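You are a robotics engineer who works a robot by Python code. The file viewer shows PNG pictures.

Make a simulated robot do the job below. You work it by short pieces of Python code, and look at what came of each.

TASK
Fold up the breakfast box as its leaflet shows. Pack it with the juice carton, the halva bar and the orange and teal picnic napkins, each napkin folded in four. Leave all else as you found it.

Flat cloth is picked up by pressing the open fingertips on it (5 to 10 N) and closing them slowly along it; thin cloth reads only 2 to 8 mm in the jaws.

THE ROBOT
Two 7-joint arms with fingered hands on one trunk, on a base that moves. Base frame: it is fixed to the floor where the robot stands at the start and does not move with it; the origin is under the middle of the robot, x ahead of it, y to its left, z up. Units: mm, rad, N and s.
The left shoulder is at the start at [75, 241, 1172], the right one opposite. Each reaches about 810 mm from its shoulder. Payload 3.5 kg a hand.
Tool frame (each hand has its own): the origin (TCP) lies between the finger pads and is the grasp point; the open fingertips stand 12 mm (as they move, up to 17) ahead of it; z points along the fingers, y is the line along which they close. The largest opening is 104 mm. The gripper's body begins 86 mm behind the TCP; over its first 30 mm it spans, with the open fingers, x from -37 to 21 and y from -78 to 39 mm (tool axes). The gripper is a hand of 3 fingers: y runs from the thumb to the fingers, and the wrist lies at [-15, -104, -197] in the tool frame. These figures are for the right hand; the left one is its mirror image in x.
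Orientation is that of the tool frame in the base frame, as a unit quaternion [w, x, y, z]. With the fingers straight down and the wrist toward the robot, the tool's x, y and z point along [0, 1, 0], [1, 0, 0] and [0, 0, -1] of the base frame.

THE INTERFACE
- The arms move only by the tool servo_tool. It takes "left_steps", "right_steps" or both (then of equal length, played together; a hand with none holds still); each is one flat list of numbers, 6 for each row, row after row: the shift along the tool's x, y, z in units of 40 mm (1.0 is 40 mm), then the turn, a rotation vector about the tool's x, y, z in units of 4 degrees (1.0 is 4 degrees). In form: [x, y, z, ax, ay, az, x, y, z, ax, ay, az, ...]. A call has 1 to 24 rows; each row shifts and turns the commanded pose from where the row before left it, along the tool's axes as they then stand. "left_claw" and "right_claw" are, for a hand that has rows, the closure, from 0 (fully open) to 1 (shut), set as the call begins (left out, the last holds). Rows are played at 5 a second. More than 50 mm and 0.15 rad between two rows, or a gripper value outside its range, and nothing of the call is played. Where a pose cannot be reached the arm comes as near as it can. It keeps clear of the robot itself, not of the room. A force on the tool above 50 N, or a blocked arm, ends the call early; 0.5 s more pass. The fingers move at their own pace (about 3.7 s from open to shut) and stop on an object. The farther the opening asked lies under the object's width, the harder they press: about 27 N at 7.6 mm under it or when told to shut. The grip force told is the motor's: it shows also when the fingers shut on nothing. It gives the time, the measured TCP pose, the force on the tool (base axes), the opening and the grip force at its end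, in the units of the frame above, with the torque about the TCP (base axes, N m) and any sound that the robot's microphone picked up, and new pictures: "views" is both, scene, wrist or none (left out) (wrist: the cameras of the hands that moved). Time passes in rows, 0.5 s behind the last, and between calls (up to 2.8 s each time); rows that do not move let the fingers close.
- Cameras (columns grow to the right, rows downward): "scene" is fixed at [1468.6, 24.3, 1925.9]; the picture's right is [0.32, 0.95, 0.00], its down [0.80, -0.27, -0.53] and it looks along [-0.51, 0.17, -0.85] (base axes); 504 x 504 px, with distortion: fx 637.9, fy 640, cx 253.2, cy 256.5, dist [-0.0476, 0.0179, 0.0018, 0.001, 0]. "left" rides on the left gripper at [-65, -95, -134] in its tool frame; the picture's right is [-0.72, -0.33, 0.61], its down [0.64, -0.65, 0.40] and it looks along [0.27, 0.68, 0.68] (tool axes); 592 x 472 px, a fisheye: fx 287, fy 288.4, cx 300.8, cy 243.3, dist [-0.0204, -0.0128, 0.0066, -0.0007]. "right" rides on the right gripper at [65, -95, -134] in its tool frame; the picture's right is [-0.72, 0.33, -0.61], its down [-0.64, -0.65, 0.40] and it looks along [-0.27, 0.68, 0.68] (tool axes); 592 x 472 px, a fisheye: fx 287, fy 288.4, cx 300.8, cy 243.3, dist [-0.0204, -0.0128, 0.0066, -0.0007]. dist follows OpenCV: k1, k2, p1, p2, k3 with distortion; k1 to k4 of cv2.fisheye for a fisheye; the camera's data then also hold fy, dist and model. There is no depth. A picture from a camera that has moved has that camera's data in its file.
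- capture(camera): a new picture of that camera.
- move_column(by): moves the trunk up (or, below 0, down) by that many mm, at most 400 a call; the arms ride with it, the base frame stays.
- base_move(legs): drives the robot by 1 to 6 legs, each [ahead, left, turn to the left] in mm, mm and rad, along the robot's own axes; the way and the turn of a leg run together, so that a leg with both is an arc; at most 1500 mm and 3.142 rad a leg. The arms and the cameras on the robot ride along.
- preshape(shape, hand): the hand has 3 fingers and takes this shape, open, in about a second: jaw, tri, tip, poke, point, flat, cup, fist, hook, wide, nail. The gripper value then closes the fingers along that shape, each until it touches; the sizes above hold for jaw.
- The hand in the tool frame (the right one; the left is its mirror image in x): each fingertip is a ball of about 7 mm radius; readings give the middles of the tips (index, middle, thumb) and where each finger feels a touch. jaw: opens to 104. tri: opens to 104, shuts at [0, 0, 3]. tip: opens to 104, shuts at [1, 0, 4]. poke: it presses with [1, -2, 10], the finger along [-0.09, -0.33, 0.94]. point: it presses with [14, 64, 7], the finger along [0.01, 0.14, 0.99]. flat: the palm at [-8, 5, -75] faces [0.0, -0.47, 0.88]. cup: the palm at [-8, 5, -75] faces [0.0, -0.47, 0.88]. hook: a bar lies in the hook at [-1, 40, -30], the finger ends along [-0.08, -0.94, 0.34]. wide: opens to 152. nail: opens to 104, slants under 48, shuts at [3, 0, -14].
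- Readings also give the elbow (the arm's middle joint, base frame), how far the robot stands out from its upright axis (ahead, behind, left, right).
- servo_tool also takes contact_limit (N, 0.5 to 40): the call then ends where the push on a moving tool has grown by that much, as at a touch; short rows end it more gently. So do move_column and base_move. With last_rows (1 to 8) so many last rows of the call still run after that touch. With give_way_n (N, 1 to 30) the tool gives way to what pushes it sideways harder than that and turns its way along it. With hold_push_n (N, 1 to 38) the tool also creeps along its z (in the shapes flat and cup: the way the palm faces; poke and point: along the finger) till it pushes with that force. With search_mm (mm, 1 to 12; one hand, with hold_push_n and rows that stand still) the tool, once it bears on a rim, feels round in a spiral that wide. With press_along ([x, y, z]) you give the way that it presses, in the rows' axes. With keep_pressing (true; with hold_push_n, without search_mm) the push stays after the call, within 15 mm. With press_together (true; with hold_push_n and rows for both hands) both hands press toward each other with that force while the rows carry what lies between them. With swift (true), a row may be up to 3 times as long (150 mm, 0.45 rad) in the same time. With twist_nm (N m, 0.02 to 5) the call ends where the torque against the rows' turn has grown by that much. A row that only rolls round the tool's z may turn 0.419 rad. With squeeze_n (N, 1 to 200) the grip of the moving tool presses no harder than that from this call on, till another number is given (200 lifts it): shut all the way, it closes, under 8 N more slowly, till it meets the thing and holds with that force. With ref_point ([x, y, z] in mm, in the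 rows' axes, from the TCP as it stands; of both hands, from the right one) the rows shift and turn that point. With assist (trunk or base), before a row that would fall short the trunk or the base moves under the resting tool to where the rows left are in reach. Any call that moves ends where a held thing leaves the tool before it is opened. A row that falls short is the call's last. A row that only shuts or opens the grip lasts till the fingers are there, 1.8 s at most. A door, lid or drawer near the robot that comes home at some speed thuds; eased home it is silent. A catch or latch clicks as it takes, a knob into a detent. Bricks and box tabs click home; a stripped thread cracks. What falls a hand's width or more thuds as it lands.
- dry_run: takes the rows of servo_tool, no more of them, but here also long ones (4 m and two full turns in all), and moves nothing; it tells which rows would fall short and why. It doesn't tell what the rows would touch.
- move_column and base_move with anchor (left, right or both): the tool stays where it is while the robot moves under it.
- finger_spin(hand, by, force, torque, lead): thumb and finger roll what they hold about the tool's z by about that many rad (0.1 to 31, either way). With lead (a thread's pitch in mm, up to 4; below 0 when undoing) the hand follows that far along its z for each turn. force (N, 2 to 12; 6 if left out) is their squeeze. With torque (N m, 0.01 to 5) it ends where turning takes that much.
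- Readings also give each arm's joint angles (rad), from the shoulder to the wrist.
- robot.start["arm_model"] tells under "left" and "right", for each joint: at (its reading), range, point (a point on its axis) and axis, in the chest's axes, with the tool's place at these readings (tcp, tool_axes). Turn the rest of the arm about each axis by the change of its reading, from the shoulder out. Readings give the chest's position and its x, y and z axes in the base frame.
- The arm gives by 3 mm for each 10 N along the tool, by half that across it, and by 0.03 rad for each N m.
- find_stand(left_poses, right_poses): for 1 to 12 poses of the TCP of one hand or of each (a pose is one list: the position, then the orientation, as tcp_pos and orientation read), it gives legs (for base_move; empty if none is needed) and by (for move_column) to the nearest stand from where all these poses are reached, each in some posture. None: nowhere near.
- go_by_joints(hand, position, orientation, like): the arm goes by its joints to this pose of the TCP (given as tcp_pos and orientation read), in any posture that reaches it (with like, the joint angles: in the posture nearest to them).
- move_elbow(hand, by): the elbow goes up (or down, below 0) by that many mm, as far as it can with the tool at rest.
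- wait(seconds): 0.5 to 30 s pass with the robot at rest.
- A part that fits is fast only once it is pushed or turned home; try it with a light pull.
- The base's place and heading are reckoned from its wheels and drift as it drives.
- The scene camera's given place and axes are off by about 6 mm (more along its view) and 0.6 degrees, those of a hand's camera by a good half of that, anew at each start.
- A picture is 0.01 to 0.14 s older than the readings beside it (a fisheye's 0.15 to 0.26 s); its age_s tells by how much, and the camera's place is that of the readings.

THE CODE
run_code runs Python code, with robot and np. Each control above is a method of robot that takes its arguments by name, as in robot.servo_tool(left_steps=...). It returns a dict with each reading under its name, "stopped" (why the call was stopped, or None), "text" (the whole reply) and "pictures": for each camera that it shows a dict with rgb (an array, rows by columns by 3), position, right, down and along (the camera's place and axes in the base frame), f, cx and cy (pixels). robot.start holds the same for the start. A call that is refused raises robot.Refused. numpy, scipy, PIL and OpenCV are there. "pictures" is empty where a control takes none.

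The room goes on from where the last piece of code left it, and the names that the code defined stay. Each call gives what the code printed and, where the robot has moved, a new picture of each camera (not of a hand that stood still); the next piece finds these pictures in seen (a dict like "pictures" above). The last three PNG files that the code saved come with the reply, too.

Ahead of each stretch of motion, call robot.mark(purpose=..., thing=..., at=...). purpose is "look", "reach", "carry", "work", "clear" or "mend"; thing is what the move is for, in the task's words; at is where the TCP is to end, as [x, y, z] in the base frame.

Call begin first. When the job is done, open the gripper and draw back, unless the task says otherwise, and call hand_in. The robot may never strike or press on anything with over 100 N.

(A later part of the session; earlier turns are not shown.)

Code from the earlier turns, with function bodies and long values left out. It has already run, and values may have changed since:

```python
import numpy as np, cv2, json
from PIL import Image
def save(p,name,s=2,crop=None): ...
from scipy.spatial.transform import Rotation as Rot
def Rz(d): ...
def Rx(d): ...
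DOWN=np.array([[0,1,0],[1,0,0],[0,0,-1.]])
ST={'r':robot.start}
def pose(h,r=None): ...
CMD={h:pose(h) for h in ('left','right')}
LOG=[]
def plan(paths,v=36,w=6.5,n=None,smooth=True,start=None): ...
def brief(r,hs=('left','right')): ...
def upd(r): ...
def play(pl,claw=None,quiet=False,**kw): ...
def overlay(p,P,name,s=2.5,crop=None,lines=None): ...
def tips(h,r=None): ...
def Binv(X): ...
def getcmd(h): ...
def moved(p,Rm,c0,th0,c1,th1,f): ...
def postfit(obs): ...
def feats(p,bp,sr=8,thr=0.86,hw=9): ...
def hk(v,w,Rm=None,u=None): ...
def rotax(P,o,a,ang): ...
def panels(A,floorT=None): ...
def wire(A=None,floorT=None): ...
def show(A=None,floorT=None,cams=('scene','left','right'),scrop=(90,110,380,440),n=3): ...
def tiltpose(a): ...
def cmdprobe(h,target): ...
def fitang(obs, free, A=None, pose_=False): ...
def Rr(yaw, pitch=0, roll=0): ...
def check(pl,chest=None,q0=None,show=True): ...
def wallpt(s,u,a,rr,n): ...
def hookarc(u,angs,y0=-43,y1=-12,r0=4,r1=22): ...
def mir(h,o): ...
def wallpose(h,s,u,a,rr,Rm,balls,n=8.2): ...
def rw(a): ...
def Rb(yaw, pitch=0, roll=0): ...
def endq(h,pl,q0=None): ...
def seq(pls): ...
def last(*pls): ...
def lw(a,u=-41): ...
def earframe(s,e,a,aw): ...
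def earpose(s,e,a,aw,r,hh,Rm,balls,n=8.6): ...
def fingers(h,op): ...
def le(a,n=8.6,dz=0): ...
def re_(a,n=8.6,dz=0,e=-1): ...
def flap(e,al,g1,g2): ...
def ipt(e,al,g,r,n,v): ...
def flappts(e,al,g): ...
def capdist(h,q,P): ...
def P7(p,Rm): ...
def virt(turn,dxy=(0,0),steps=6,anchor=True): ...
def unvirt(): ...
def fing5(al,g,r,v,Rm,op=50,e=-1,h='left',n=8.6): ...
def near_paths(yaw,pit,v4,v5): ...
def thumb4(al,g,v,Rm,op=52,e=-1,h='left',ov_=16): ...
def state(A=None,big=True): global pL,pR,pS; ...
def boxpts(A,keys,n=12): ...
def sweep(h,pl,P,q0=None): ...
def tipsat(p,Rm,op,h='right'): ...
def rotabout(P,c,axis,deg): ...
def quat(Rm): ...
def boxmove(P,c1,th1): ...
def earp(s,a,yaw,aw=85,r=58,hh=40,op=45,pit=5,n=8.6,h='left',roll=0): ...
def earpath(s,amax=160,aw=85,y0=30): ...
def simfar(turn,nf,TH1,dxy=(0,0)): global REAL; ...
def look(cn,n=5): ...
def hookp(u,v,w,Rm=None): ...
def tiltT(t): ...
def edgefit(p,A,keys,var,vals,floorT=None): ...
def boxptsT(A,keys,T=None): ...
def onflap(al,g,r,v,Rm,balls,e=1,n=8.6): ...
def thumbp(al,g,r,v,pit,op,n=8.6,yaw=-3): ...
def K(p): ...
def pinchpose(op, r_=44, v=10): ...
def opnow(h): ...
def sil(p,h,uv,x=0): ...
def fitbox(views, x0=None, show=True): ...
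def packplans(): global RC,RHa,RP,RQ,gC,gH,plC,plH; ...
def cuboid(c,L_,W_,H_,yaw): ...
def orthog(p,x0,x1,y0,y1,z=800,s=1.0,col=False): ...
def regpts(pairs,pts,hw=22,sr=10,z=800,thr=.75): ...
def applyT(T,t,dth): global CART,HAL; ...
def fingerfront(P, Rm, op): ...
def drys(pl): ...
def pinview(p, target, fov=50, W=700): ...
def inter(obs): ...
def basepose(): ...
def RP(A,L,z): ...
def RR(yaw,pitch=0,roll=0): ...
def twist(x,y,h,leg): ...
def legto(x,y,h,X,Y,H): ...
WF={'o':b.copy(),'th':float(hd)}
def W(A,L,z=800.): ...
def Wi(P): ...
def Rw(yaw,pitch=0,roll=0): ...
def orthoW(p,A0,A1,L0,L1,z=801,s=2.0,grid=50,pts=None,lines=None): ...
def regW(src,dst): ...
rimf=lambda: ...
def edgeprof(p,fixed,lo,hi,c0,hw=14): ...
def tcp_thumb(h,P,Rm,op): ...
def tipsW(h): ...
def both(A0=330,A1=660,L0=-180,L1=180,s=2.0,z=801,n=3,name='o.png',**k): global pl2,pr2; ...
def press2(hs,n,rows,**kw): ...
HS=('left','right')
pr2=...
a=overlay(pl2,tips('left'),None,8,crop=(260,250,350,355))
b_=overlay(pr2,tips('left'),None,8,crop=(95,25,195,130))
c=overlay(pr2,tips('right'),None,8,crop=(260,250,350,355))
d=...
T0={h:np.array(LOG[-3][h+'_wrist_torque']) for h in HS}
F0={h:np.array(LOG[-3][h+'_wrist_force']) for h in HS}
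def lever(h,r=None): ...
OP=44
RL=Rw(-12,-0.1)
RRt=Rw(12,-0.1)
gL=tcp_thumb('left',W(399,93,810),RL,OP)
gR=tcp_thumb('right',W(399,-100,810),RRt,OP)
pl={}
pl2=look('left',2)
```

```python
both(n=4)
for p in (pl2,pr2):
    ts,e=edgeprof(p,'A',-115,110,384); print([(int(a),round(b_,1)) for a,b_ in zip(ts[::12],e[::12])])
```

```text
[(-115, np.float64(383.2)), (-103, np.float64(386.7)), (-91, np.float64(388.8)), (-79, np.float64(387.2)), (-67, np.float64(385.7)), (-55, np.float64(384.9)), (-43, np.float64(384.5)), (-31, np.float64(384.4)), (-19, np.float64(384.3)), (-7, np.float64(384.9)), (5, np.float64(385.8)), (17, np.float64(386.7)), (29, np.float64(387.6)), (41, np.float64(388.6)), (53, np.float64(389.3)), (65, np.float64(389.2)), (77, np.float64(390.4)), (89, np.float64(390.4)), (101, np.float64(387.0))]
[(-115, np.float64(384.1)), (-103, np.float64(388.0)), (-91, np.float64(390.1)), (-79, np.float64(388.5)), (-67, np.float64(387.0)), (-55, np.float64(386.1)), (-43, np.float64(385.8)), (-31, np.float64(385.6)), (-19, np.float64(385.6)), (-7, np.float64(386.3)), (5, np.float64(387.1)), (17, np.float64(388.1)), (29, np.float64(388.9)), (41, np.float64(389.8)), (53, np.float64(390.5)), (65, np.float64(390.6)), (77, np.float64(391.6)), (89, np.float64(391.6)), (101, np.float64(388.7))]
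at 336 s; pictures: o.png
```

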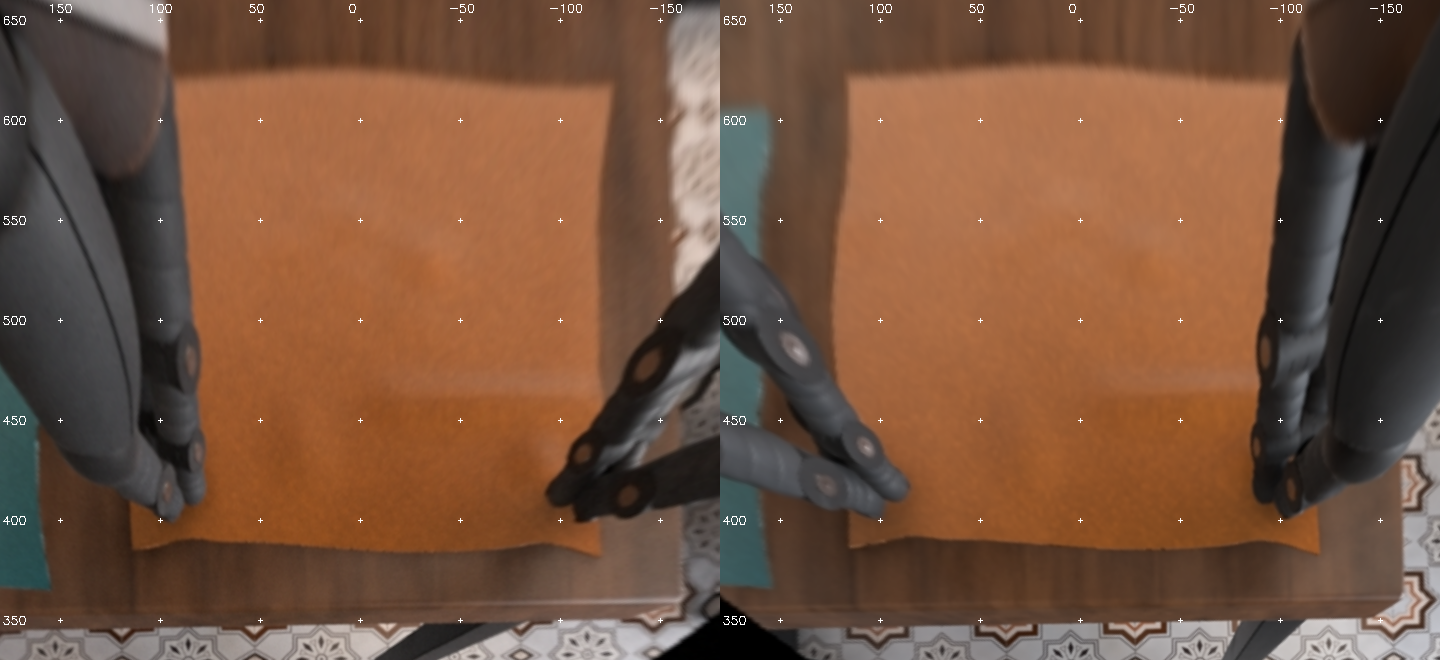

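```python
OP=40
RL=Rw(-13,-0.1); RRt=Rw(13,-0.1)
gL=tcp_thumb('left',W(398,92,809.5),RL,OP); gR=tcp_thumb('right',W(396.5,-98,809.5),RRt,OP)
robot.mark(purpose='mend',thing='orange napkin',at=gL.tolist())
pl={}
for h,g,Rm in(('left',gL,RL),('right',gR,RRt)):
    p0=CMD[h][0].copy()
    pl[h]=[(p0+(g+[0,0,7]-p0)*f,Rm) for f in np.linspace(0,1,9)[1:]]+[(g+[0,0,3],Rm)]
r=play(pl,claw={h:1-OP/104 for h in HS},squeeze_n=14)
T0={h:np.array(r[h+'_wrist_torque']) for h in HS}; F0={h:np.array(r[h+'_wrist_force']) for h in HS}
r=press2(HS,9,6,keep_pressing=True)
for h in HS: print(h,lever(h),tipsW(h).tolist())
```

```text
t=338.6 stopped=None
 left p=[1278.9  505.9  815.2] err=[-0.44  0.39  0.15]/0.1deg F=[0.0, 0.3, 0.3] w=40.9 g=0.1 el=[1552.0, 285.0, 913.0]
 right p=[1250.6  680.7  814.9] err=[-0.43  0.06 -0.15]/0.1deg F=[-0.3, 0.0, 0.2] w=39.4 g=0.0 el=[1333.0, 1014.0, 1031.0]
  * left joints allow a turn about the tool's z of: [4.189, -0.873]
  * right joints allow a turn about the tool's z of: [1.571, -4.189]
t=340.3 stopped=None
 left p=[1278.4  506.   811.9] err=[-0.94  0.49 -3.15]/0.3deg F=[0.5, 0.1, 8.7] w=40.3 g=0.0 el=[1553.0, 285.0, 912.0]
 right p=[1250.2  680.   811.6] err=[-0.83 -0.64 -3.45]/0.2deg F=[-1.8, -0.4, 6.3] w=34.4 g=4.5 el=[1334.0, 1014.0, 1029.0]
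  * left_mean force: [-0.15, -0.02, 7.48]
  * left_still pressing with: 9
  * right_mean force: [-0.38, 0.44, 6.75]
  * right_still pressing with: 9
  * left joints allow a turn about the tool's z of: [4.189, -0.873]
  * right joints allow a turn about the tool's z of: [1.571, -4.189]
left F 8.4  y -23  x -7 [[451.1, 73.1, 808.2], [455.3, 88.8, 807.4], [398.7, 91.0, 809.2]]
right F 6.1  y 17  x 10 [[445.8, -79.2, 807.2], [451.8, -96.1, 809.3], [405.6, -95.3, 809.7]]
at 341 s; pictures: scene, right, left
```

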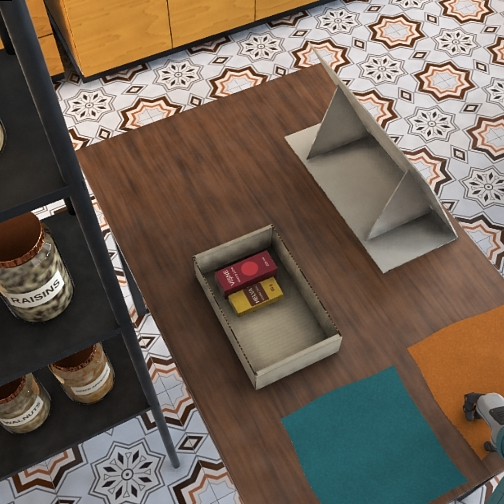

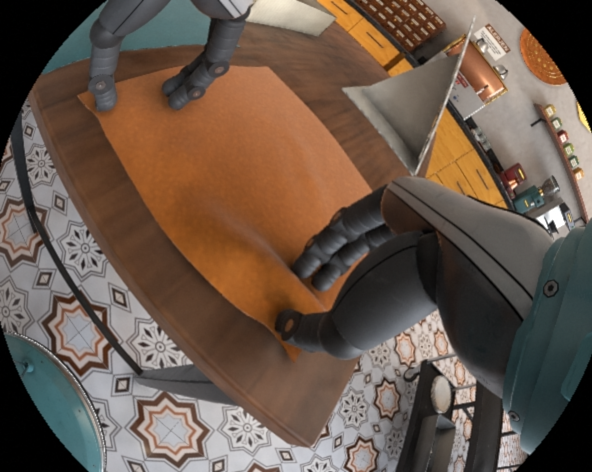

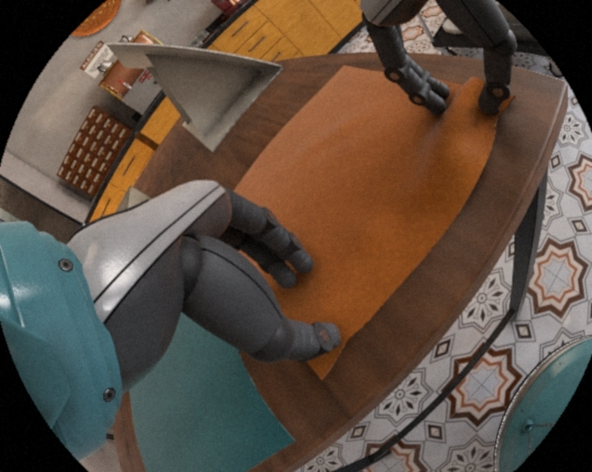

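```python
robot.mark(purpose='work',thing='orange napkin',at=gL.tolist())
r=upd(robot.servo_tool(left_steps=[0,0,0,0.1,0,0]+[0.]*6*8,right_steps=[0.]*6*9,hold_push_n=8,left_claw=1.0,right_claw=1.0,squeeze_n=14))
CMD['left']=(CMD['left'][0],CMD['left'][1]@Rx(0.4)); brief(r)
for h in HS: print(h,lever(h),tipsW(h).tolist(),r[h+'_fingertips'])
def close2(n=3):
    global pl2,pr2
    pl2=look('left',n); pr2=look('right',n)
    save(pl2,'l.png',2.5,crop=(150,10,592,420)); save(pr2,'r.png',2.5,crop=(0,10,442,420))
close2()
```

```text
t=343.0 stopped=None
 left p=[1278.5  506.9  812.9] err=[-0.84  1.39 -2.15]/0.5deg F=[-0.9, 0.7, 9.0] w=0.0 g=14.3 el=[1552.0, 286.0, 912.0]
 right p=[1250.9  679.4  810.8] err=[-0.13 -1.24 -4.25]/0.4deg F=[-0.8, -1.0, 8.7] w=9.9 g=13.8 el=[1334.0, 1014.0, 1028.0]
  * left_mean force: [-1.02, 1.44, 8.31]
  * left_touch: [None, None, [-2.4, -13.9, 13.0]]
  * right_mean force: [-0.57, -1.5, 7.48]
  * left joints allow a turn about the tool's z of: [4.189, -0.873]
  * right joints allow a turn about the tool's z of: [1.571, -4.189]
left F 8.7  y -1  x -9 [[427.9, 76.1, 809.5], [431.2, 94.0, 807.2], [416.3, 86.3, 809.2]] [[-7.4, 3.8, 3.4], [10.8, 3.0, 5.6], [-0.1, -9.8, 3.7]]
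right F 8.5  y 7  x 6 [[432.2, -82.7, 808.1], [435.3, -99.1, 809.6], [418.3, -90.1, 810.1]] [[5.8, 9.6, 2.8], [-10.9, 8.9, 1.2], [1.7, -5.6, 0.7]]
at 344 s; pictures: scene, right, left, l.png, r.png
```

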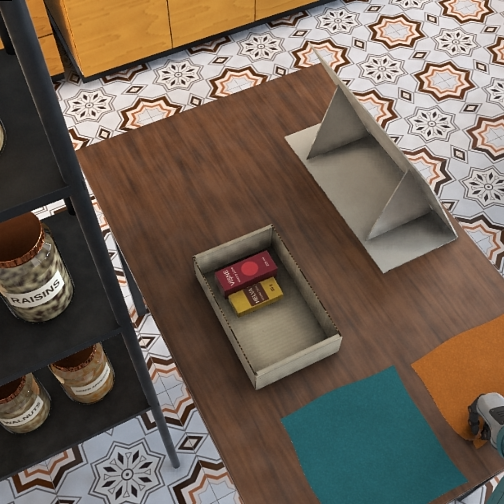

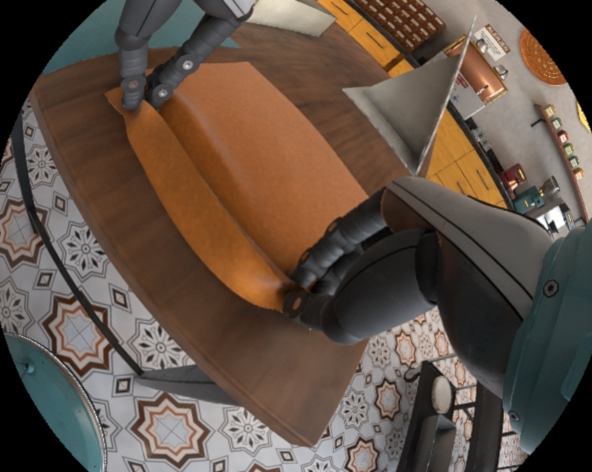

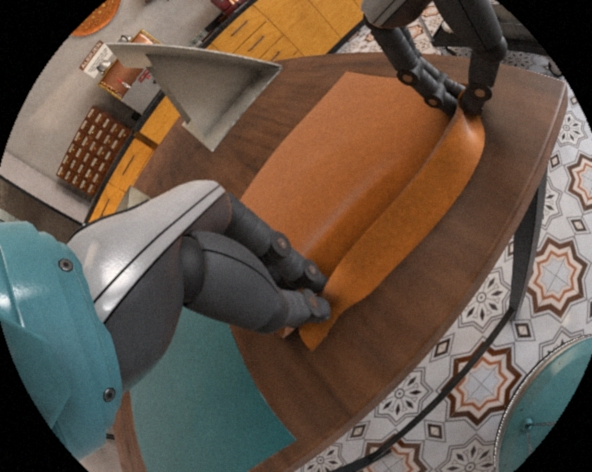

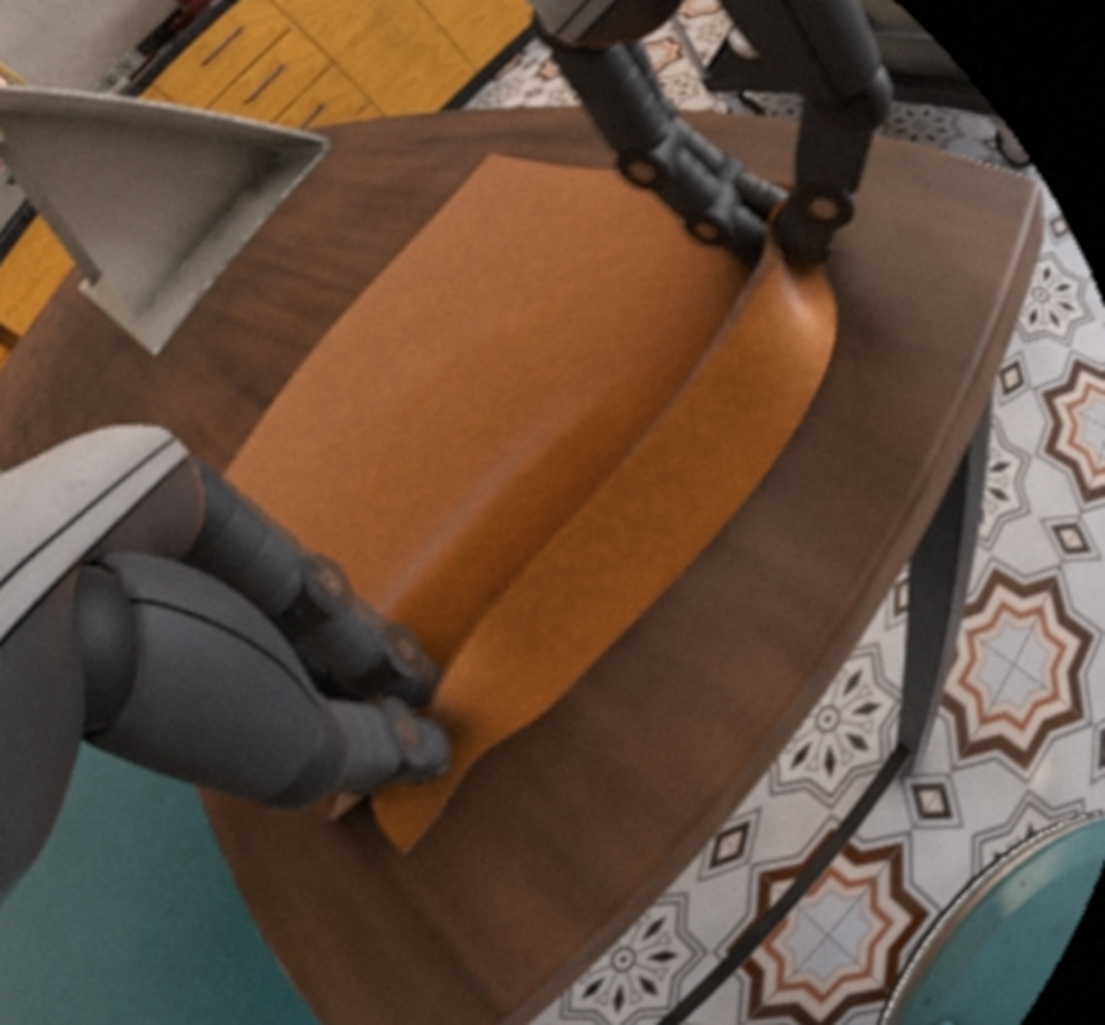

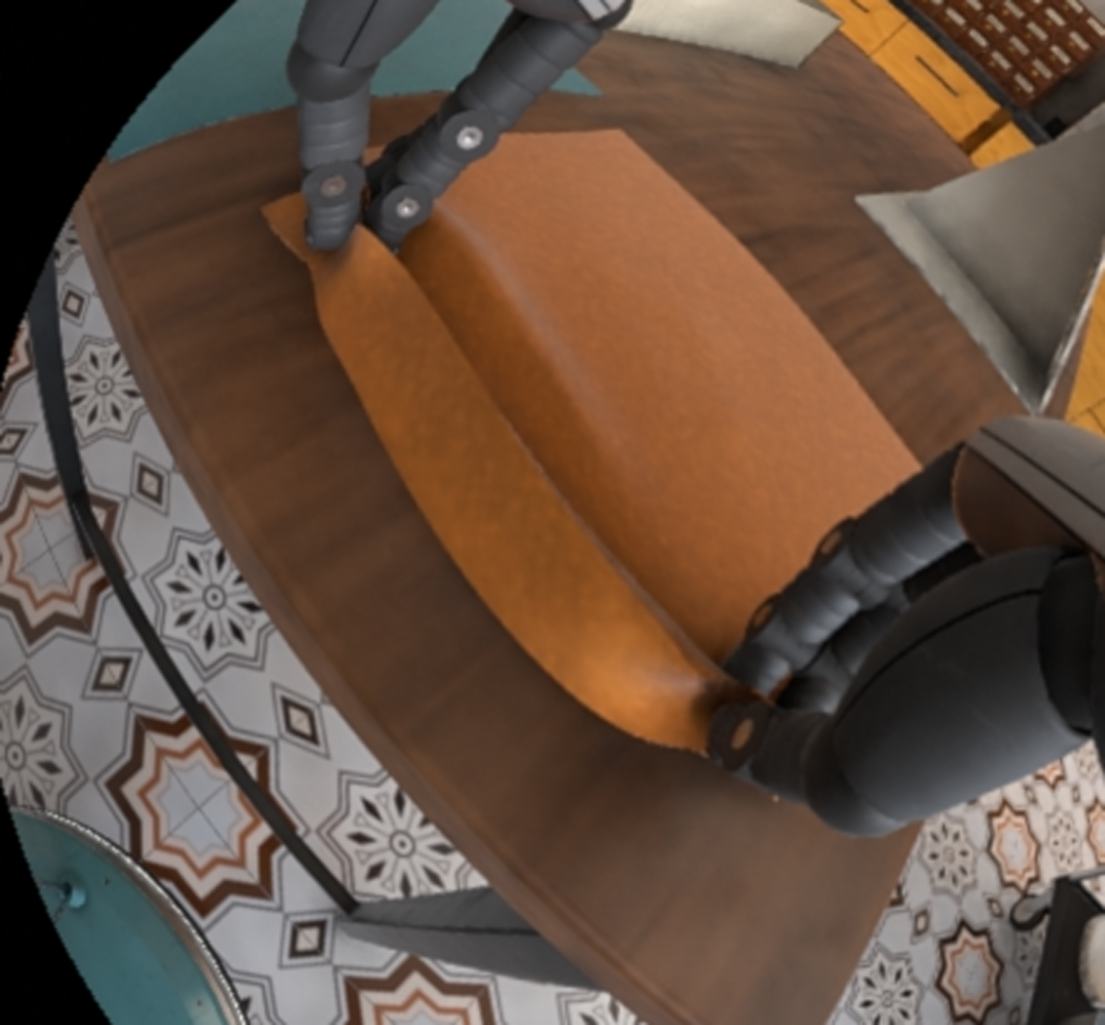

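```python
both(n=5)
a=overlay(pl2,tips('left'),None,8,crop=(260,250,350,355)); b_=overlay(pr2,tips('left'),None,8,crop=(95,25,195,130))
c=overlay(pr2,tips('right'),None,8,crop=(260,250,350,355)); d=overlay(pl2,tips('right'),None,8,crop=(410,40,510,145))
Image.fromarray(np.hstack([a,b_])).save('l.png'); Image.fromarray(np.hstack([c,d])).save('r.png')
for h in HS: getcmd(h); print(h,Wi(CMD[h][0]))
```

```text
left [424.42  84.74 808.22]
right [423.54 -92.3  805.57]
at 344 s; pictures: scene, o.png, l.png, r.png
```

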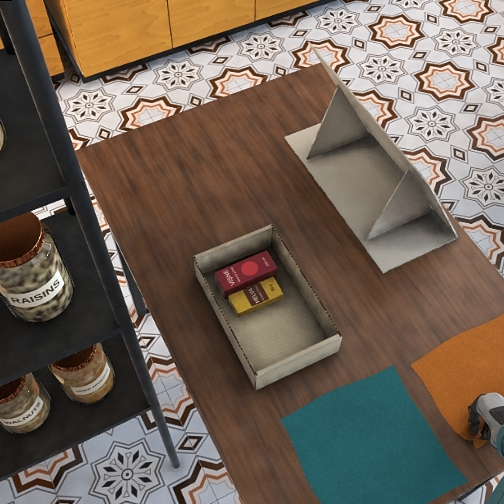

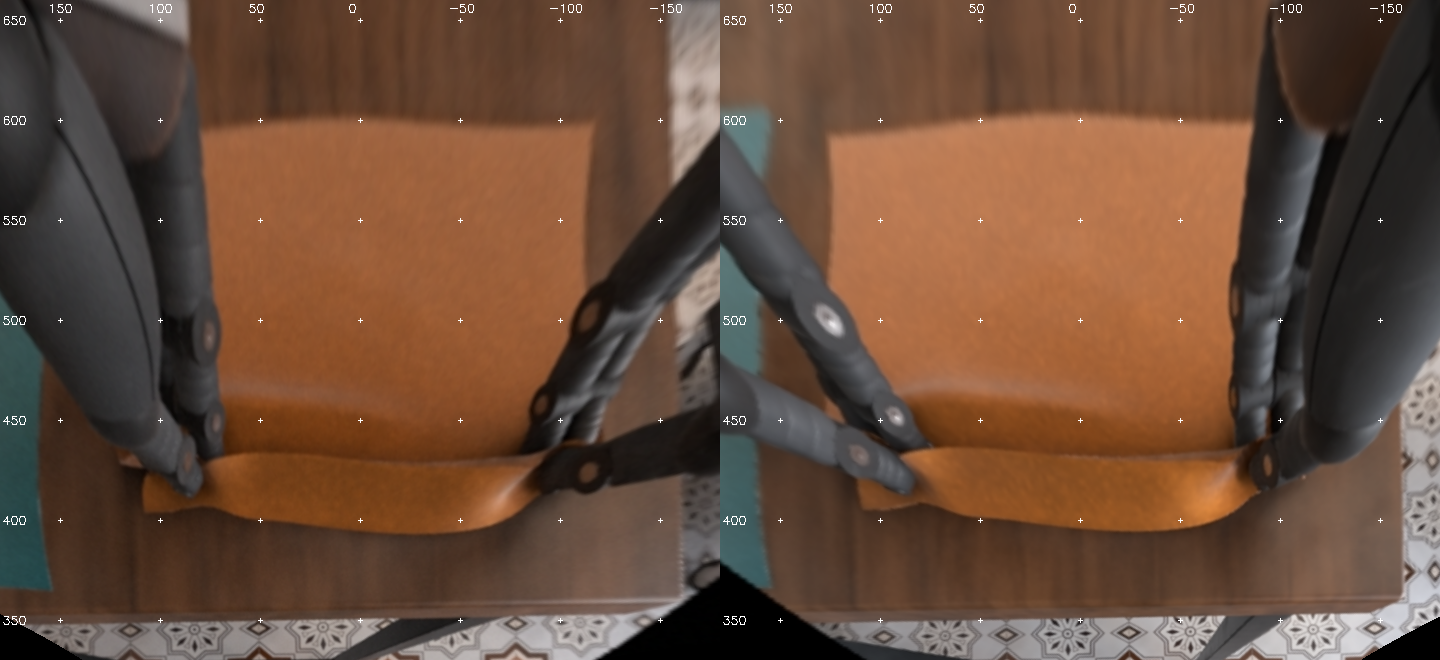

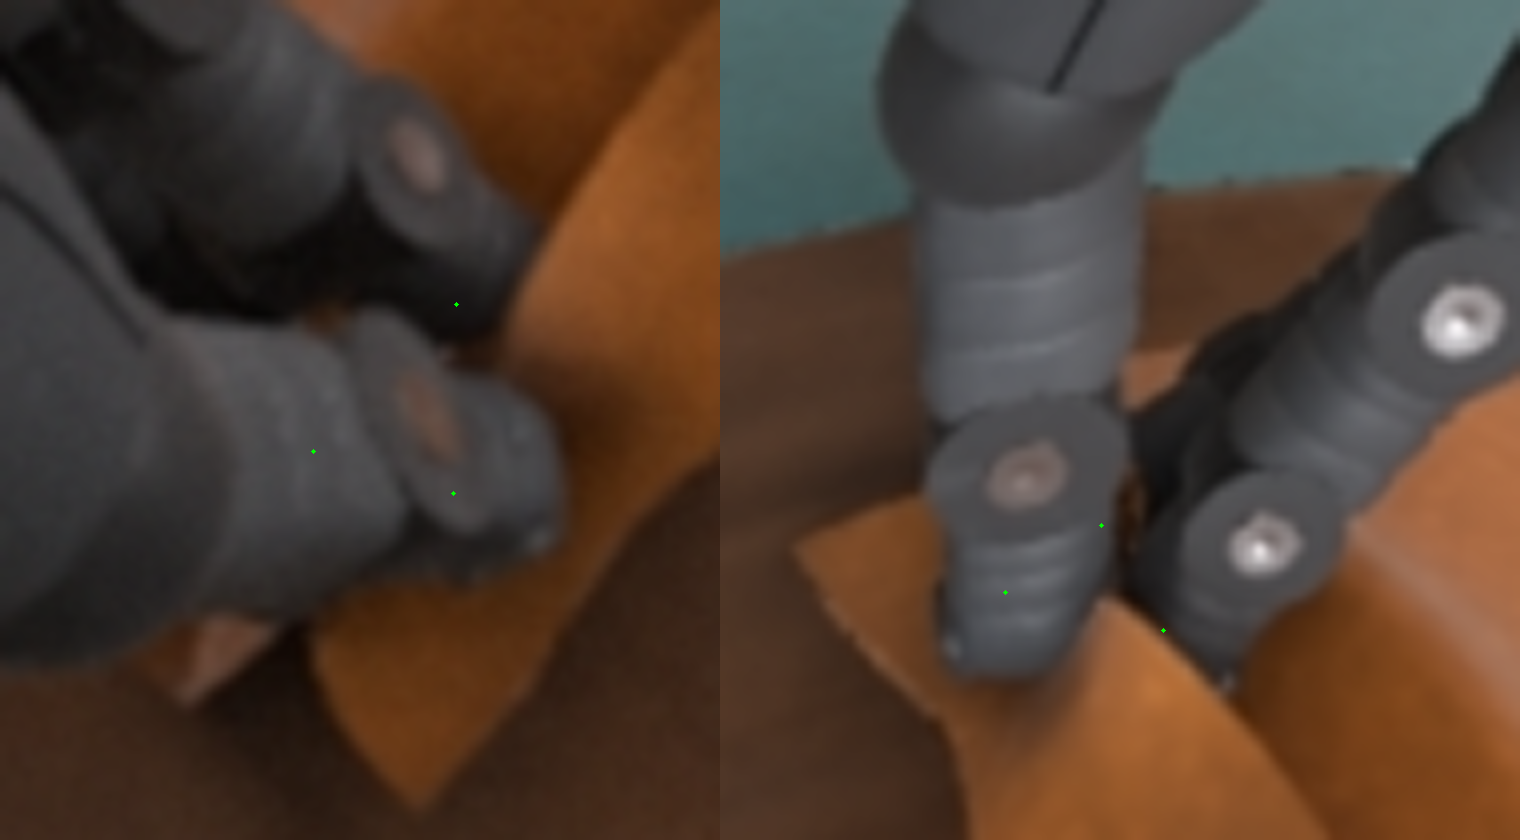

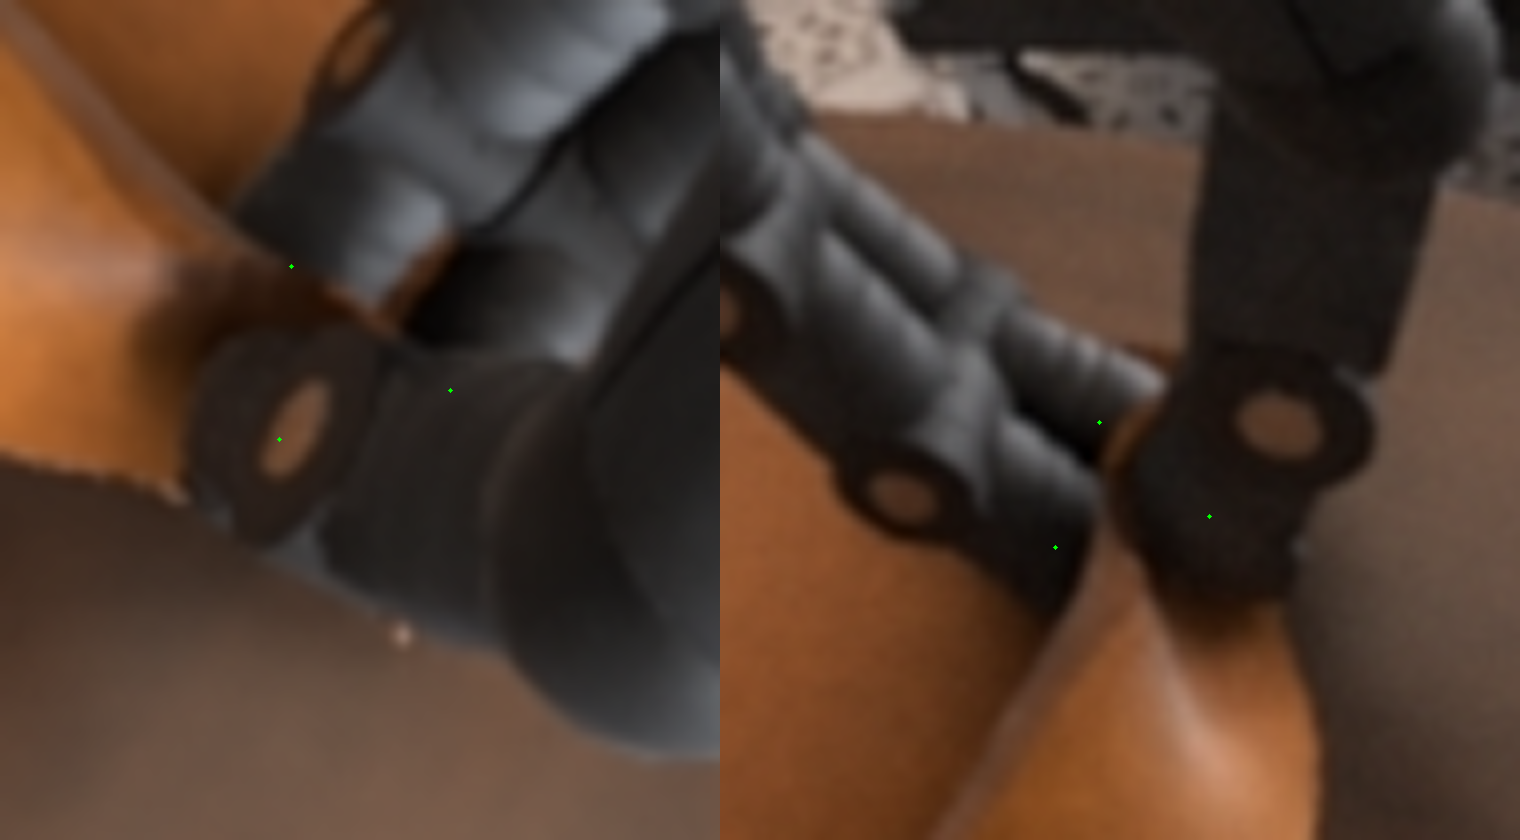

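```python
aL=Wi(CMD['left'][0]); aR=Wi(CMD['right'][0])
def fp(A,z,pit,yaw=13,dl=0): return {'left':(W(A,aL[1]+dl,z),Rw(-yaw,pit)),'right':(W(A+2,aR[1]+dl,z),Rw(yaw,pit))}
def wps(*ks): return {h:[k[h] for k in ks] for h in HS}
p1=plan(wps(fp(428,830,0),fp(445,862,-2,13,2),fp(482,884,-6,14,4)),v=14)
p2=plan(wps(fp(520,868,-11,15,6),fp(556,828,-15,16,7)),v=14,start=last(p1))
seq([p1,p2]); print(drys({h:p1[h]+p2[h] for h in HS})['text'])
robot.mark(purpose='work',thing='orange napkin',at=p2['left'][-1][0].tolist())
r=play(p1)
close2()
```

```text
left n 10 err 0.0 {'stand': (258, 'fing', 9), 'shelf': (573, 'fore', 9), 'table': (57, 'up', 0)} el [1476.06  302.35  947.31] q [0.78, 0.32, -0.72, 2.02, 0.4, -1.77, 0.63] margin 0.24
right n 10 err 0.0 {'stand': (237, 'fing', 9), 'shelf': (713, 'fing', 9), 'table': (120, 'wr', 0)} el [1301.44  991.18 1076.82] q [1.33, 0.62, -1.4, 2.02, 0.77, -1.41, 1.13] margin 0.30
 arms apart (46, 'cam', 'cam', 9)
left n 9 err 0.0 {'stand': (197, 'hand', 8), 'shelf': (521, 'fore', 8), 'table': (93, 'up', 0)} el [1436.46  328.08  971.79] q [0.92, 0.21, -0.73, 1.47, 0.49, -1.57, 0.42] margin 0.24
right n 9 err 0.0 {'stand': (160, 'fing', 8), 'shelf': (675, 'hand', 8), 'table': (146, 'wr', 8)} el [1288.    933.88 1068.06] q [1.34, 0.42, -1.41, 1.45, 0.95, -1.24, 0.79] margin 0.53
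 arms apart (39, 'cam', 'cam', 8)
every row is in reach
left fingertips at the last pose, as now bent (base frame): [[1151.0, 486.0, 823.0], [1149.0, 466.0, 823.0], [1161.0, 476.0, 826.0]]
right fingertips at the last pose, as now bent (base frame): [[1115.0, 643.0, 823.0], [1108.0, 658.0, 824.0], [1125.0, 653.0, 829.0]]
t=346.1 stopped=None
 left p=[1222.8  492.2  884. ] err=[-1.14 -0.79  0.  ]/0.5deg F=[-0.4, 1.9, -0.4] w=0.0 g=13.8 el=[1476.0, 303.0, 945.0]
 right p=[1192.3  666.   885. ] err=[ 0.05 -1.18  1.  ]/0.2deg F=[0.1, -1.7, 0.2] w=8.7 g=14.2 el=[1300.0, 990.0, 1076.0]
  * left joints allow a turn about the tool's z of: [3.665, -0.524]
  * right joints allow a turn about the tool's z of: [2.094, -3.491]
at 350 s; pictures: scene, right, left, l.png, r.png
```

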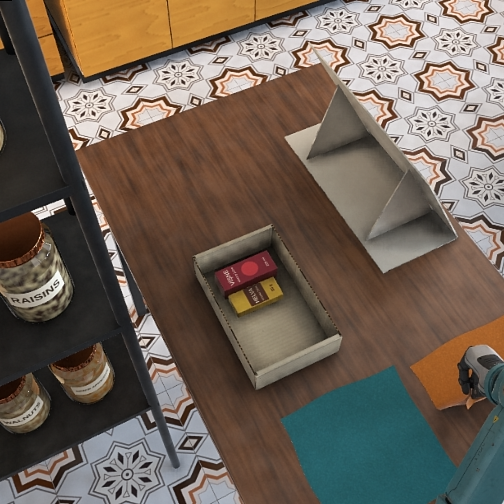

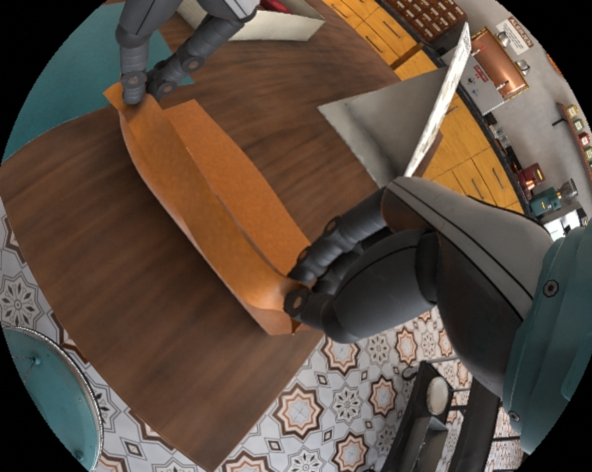

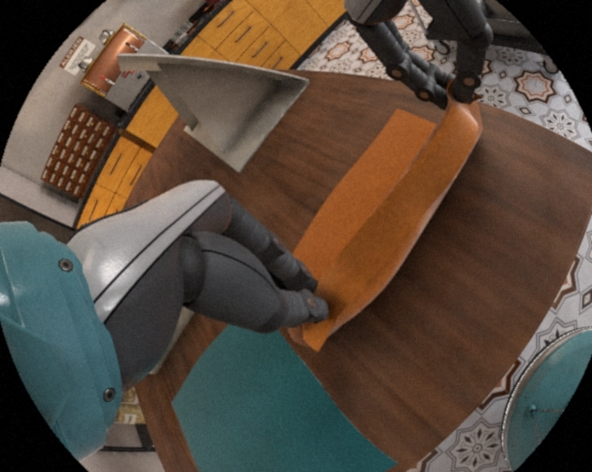

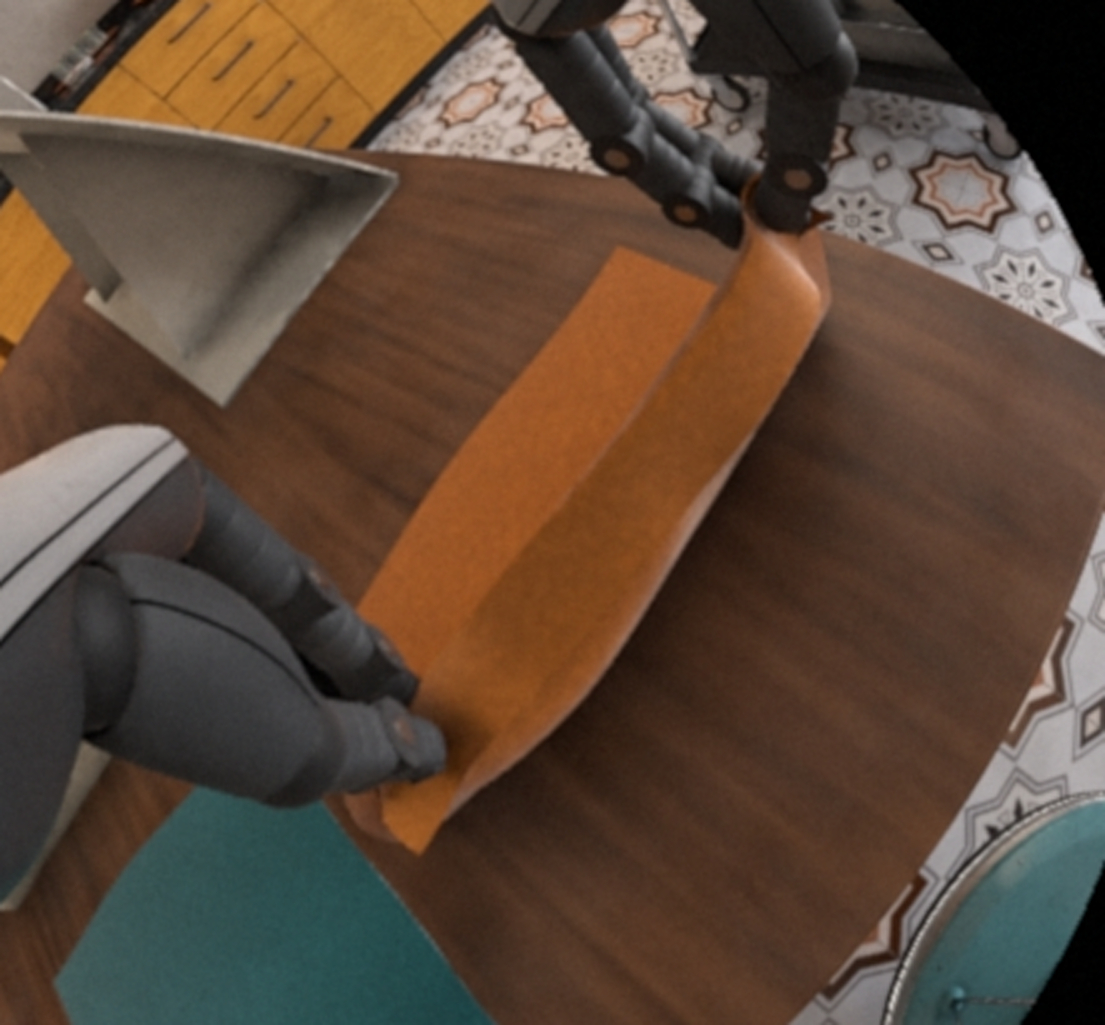

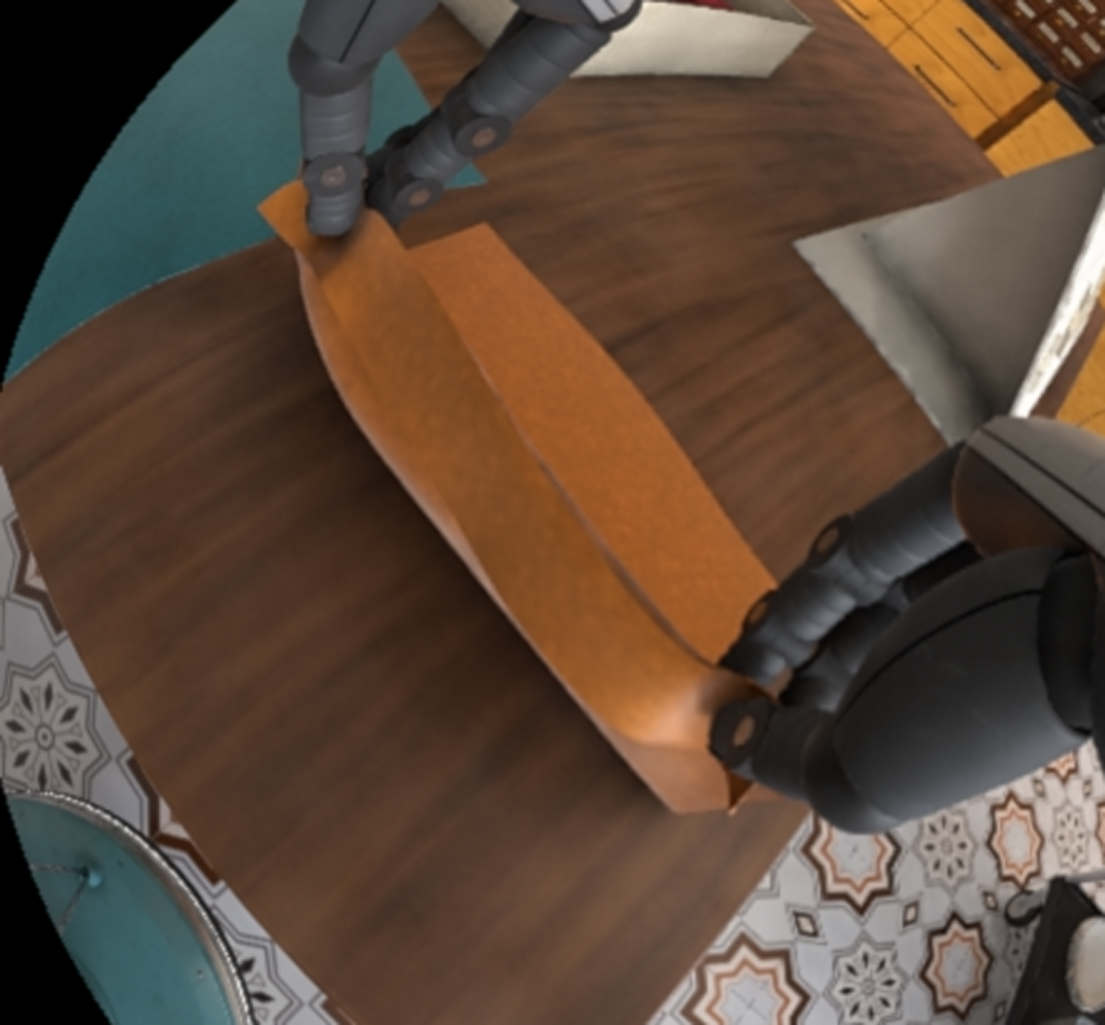

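```python
both(n=3,A0=400,A1=680)
ps=look('scene',4); save(ps,'s.png',6,crop=(380,300,504,440))
```

```text
at 358 s; pictures: o.png, s.png
```

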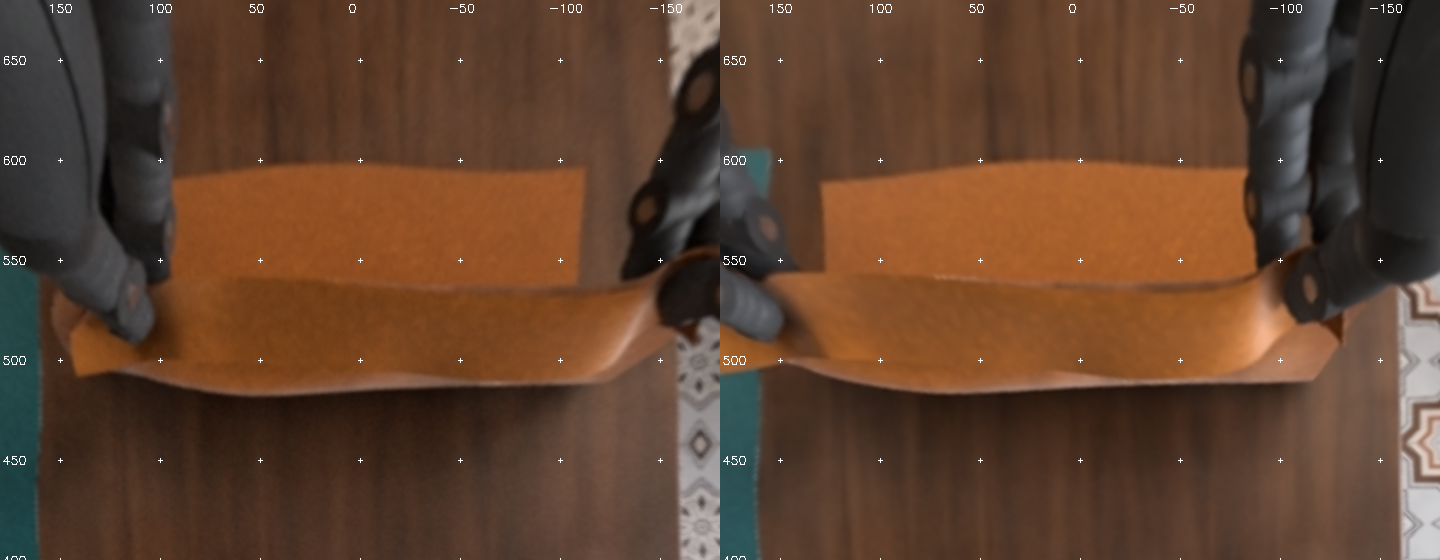

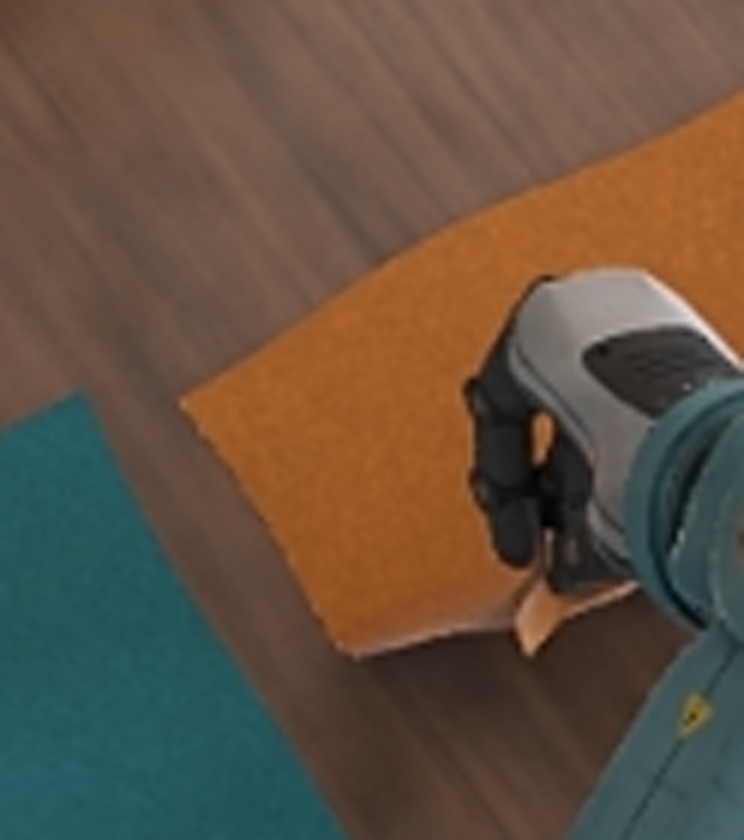

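```python
def fp2(AL,LL,AR,LR,z,pit,yaw): return {'left':(W(AL,LL,z),Rw(-yaw,pit)),'right':(W(AR,LR,z),Rw(yaw,pit))}
p2=plan(wps(fp2(514,92,518,-83,866,-11,15),fp2(547,94,554,-80,826,-15,16)),v=13)
seq([p2]); print(drys(p2)['text'])
r=play(p2)
close2(2); both(n=2,A0=420,A1=680)
```

```text
left n 9 err 0.0 {'stand': (206, 'hand', 8), 'shelf': (524, 'fore', 8), 'table': (91, 'up', 0)} el [1442.53  324.44  964.96] q [0.89, 0.23, -0.72, 1.52, 0.49, -1.59, 0.43] margin 0.24
right n 9 err 0.0 {'stand': (164, 'hand', 8), 'shelf': (672, 'hand', 8), 'table': (144, 'wr', 8)} el [1287.37  932.22 1065.08] q [1.33, 0.41, -1.41, 1.47, 0.94, -1.25, 0.81] margin 0.52
 arms apart (36, 'cam', 'cam', 8)
every row is in reach
left fingertips at the last pose, as now bent (base frame): [[1157.0, 479.0, 820.0], [1158.0, 465.0, 822.0], [1169.0, 475.0, 824.0]]
right fingertips at the last pose, as now bent (base frame): [[1120.0, 637.0, 821.0], [1113.0, 654.0, 822.0], [1128.0, 648.0, 827.0]]
t=364.2 stopped=None
 left p=[1160.1  475.6  825.8] err=[-0.65 -1.29 -0.2 ]/0.3deg F=[0.0, 1.5, -0.3] w=0.0 g=13.7 el=[1443.0, 325.0, 965.0]
 right p=[1124.7  647.   826. ] err=[ 0.07 -0.25 -0.  ]/0.2deg F=[0.3, -1.6, 0.9] w=8.7 g=14.1 el=[1289.0, 932.0, 1062.0]
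  * left joints allow a turn about the tool's z of: [1.396, -1.745]
  * right joints allow a turn about the tool's z of: [1.571, -1.396]
at 370 s; pictures: scene, right, left, l.png, r.png, o.png
```

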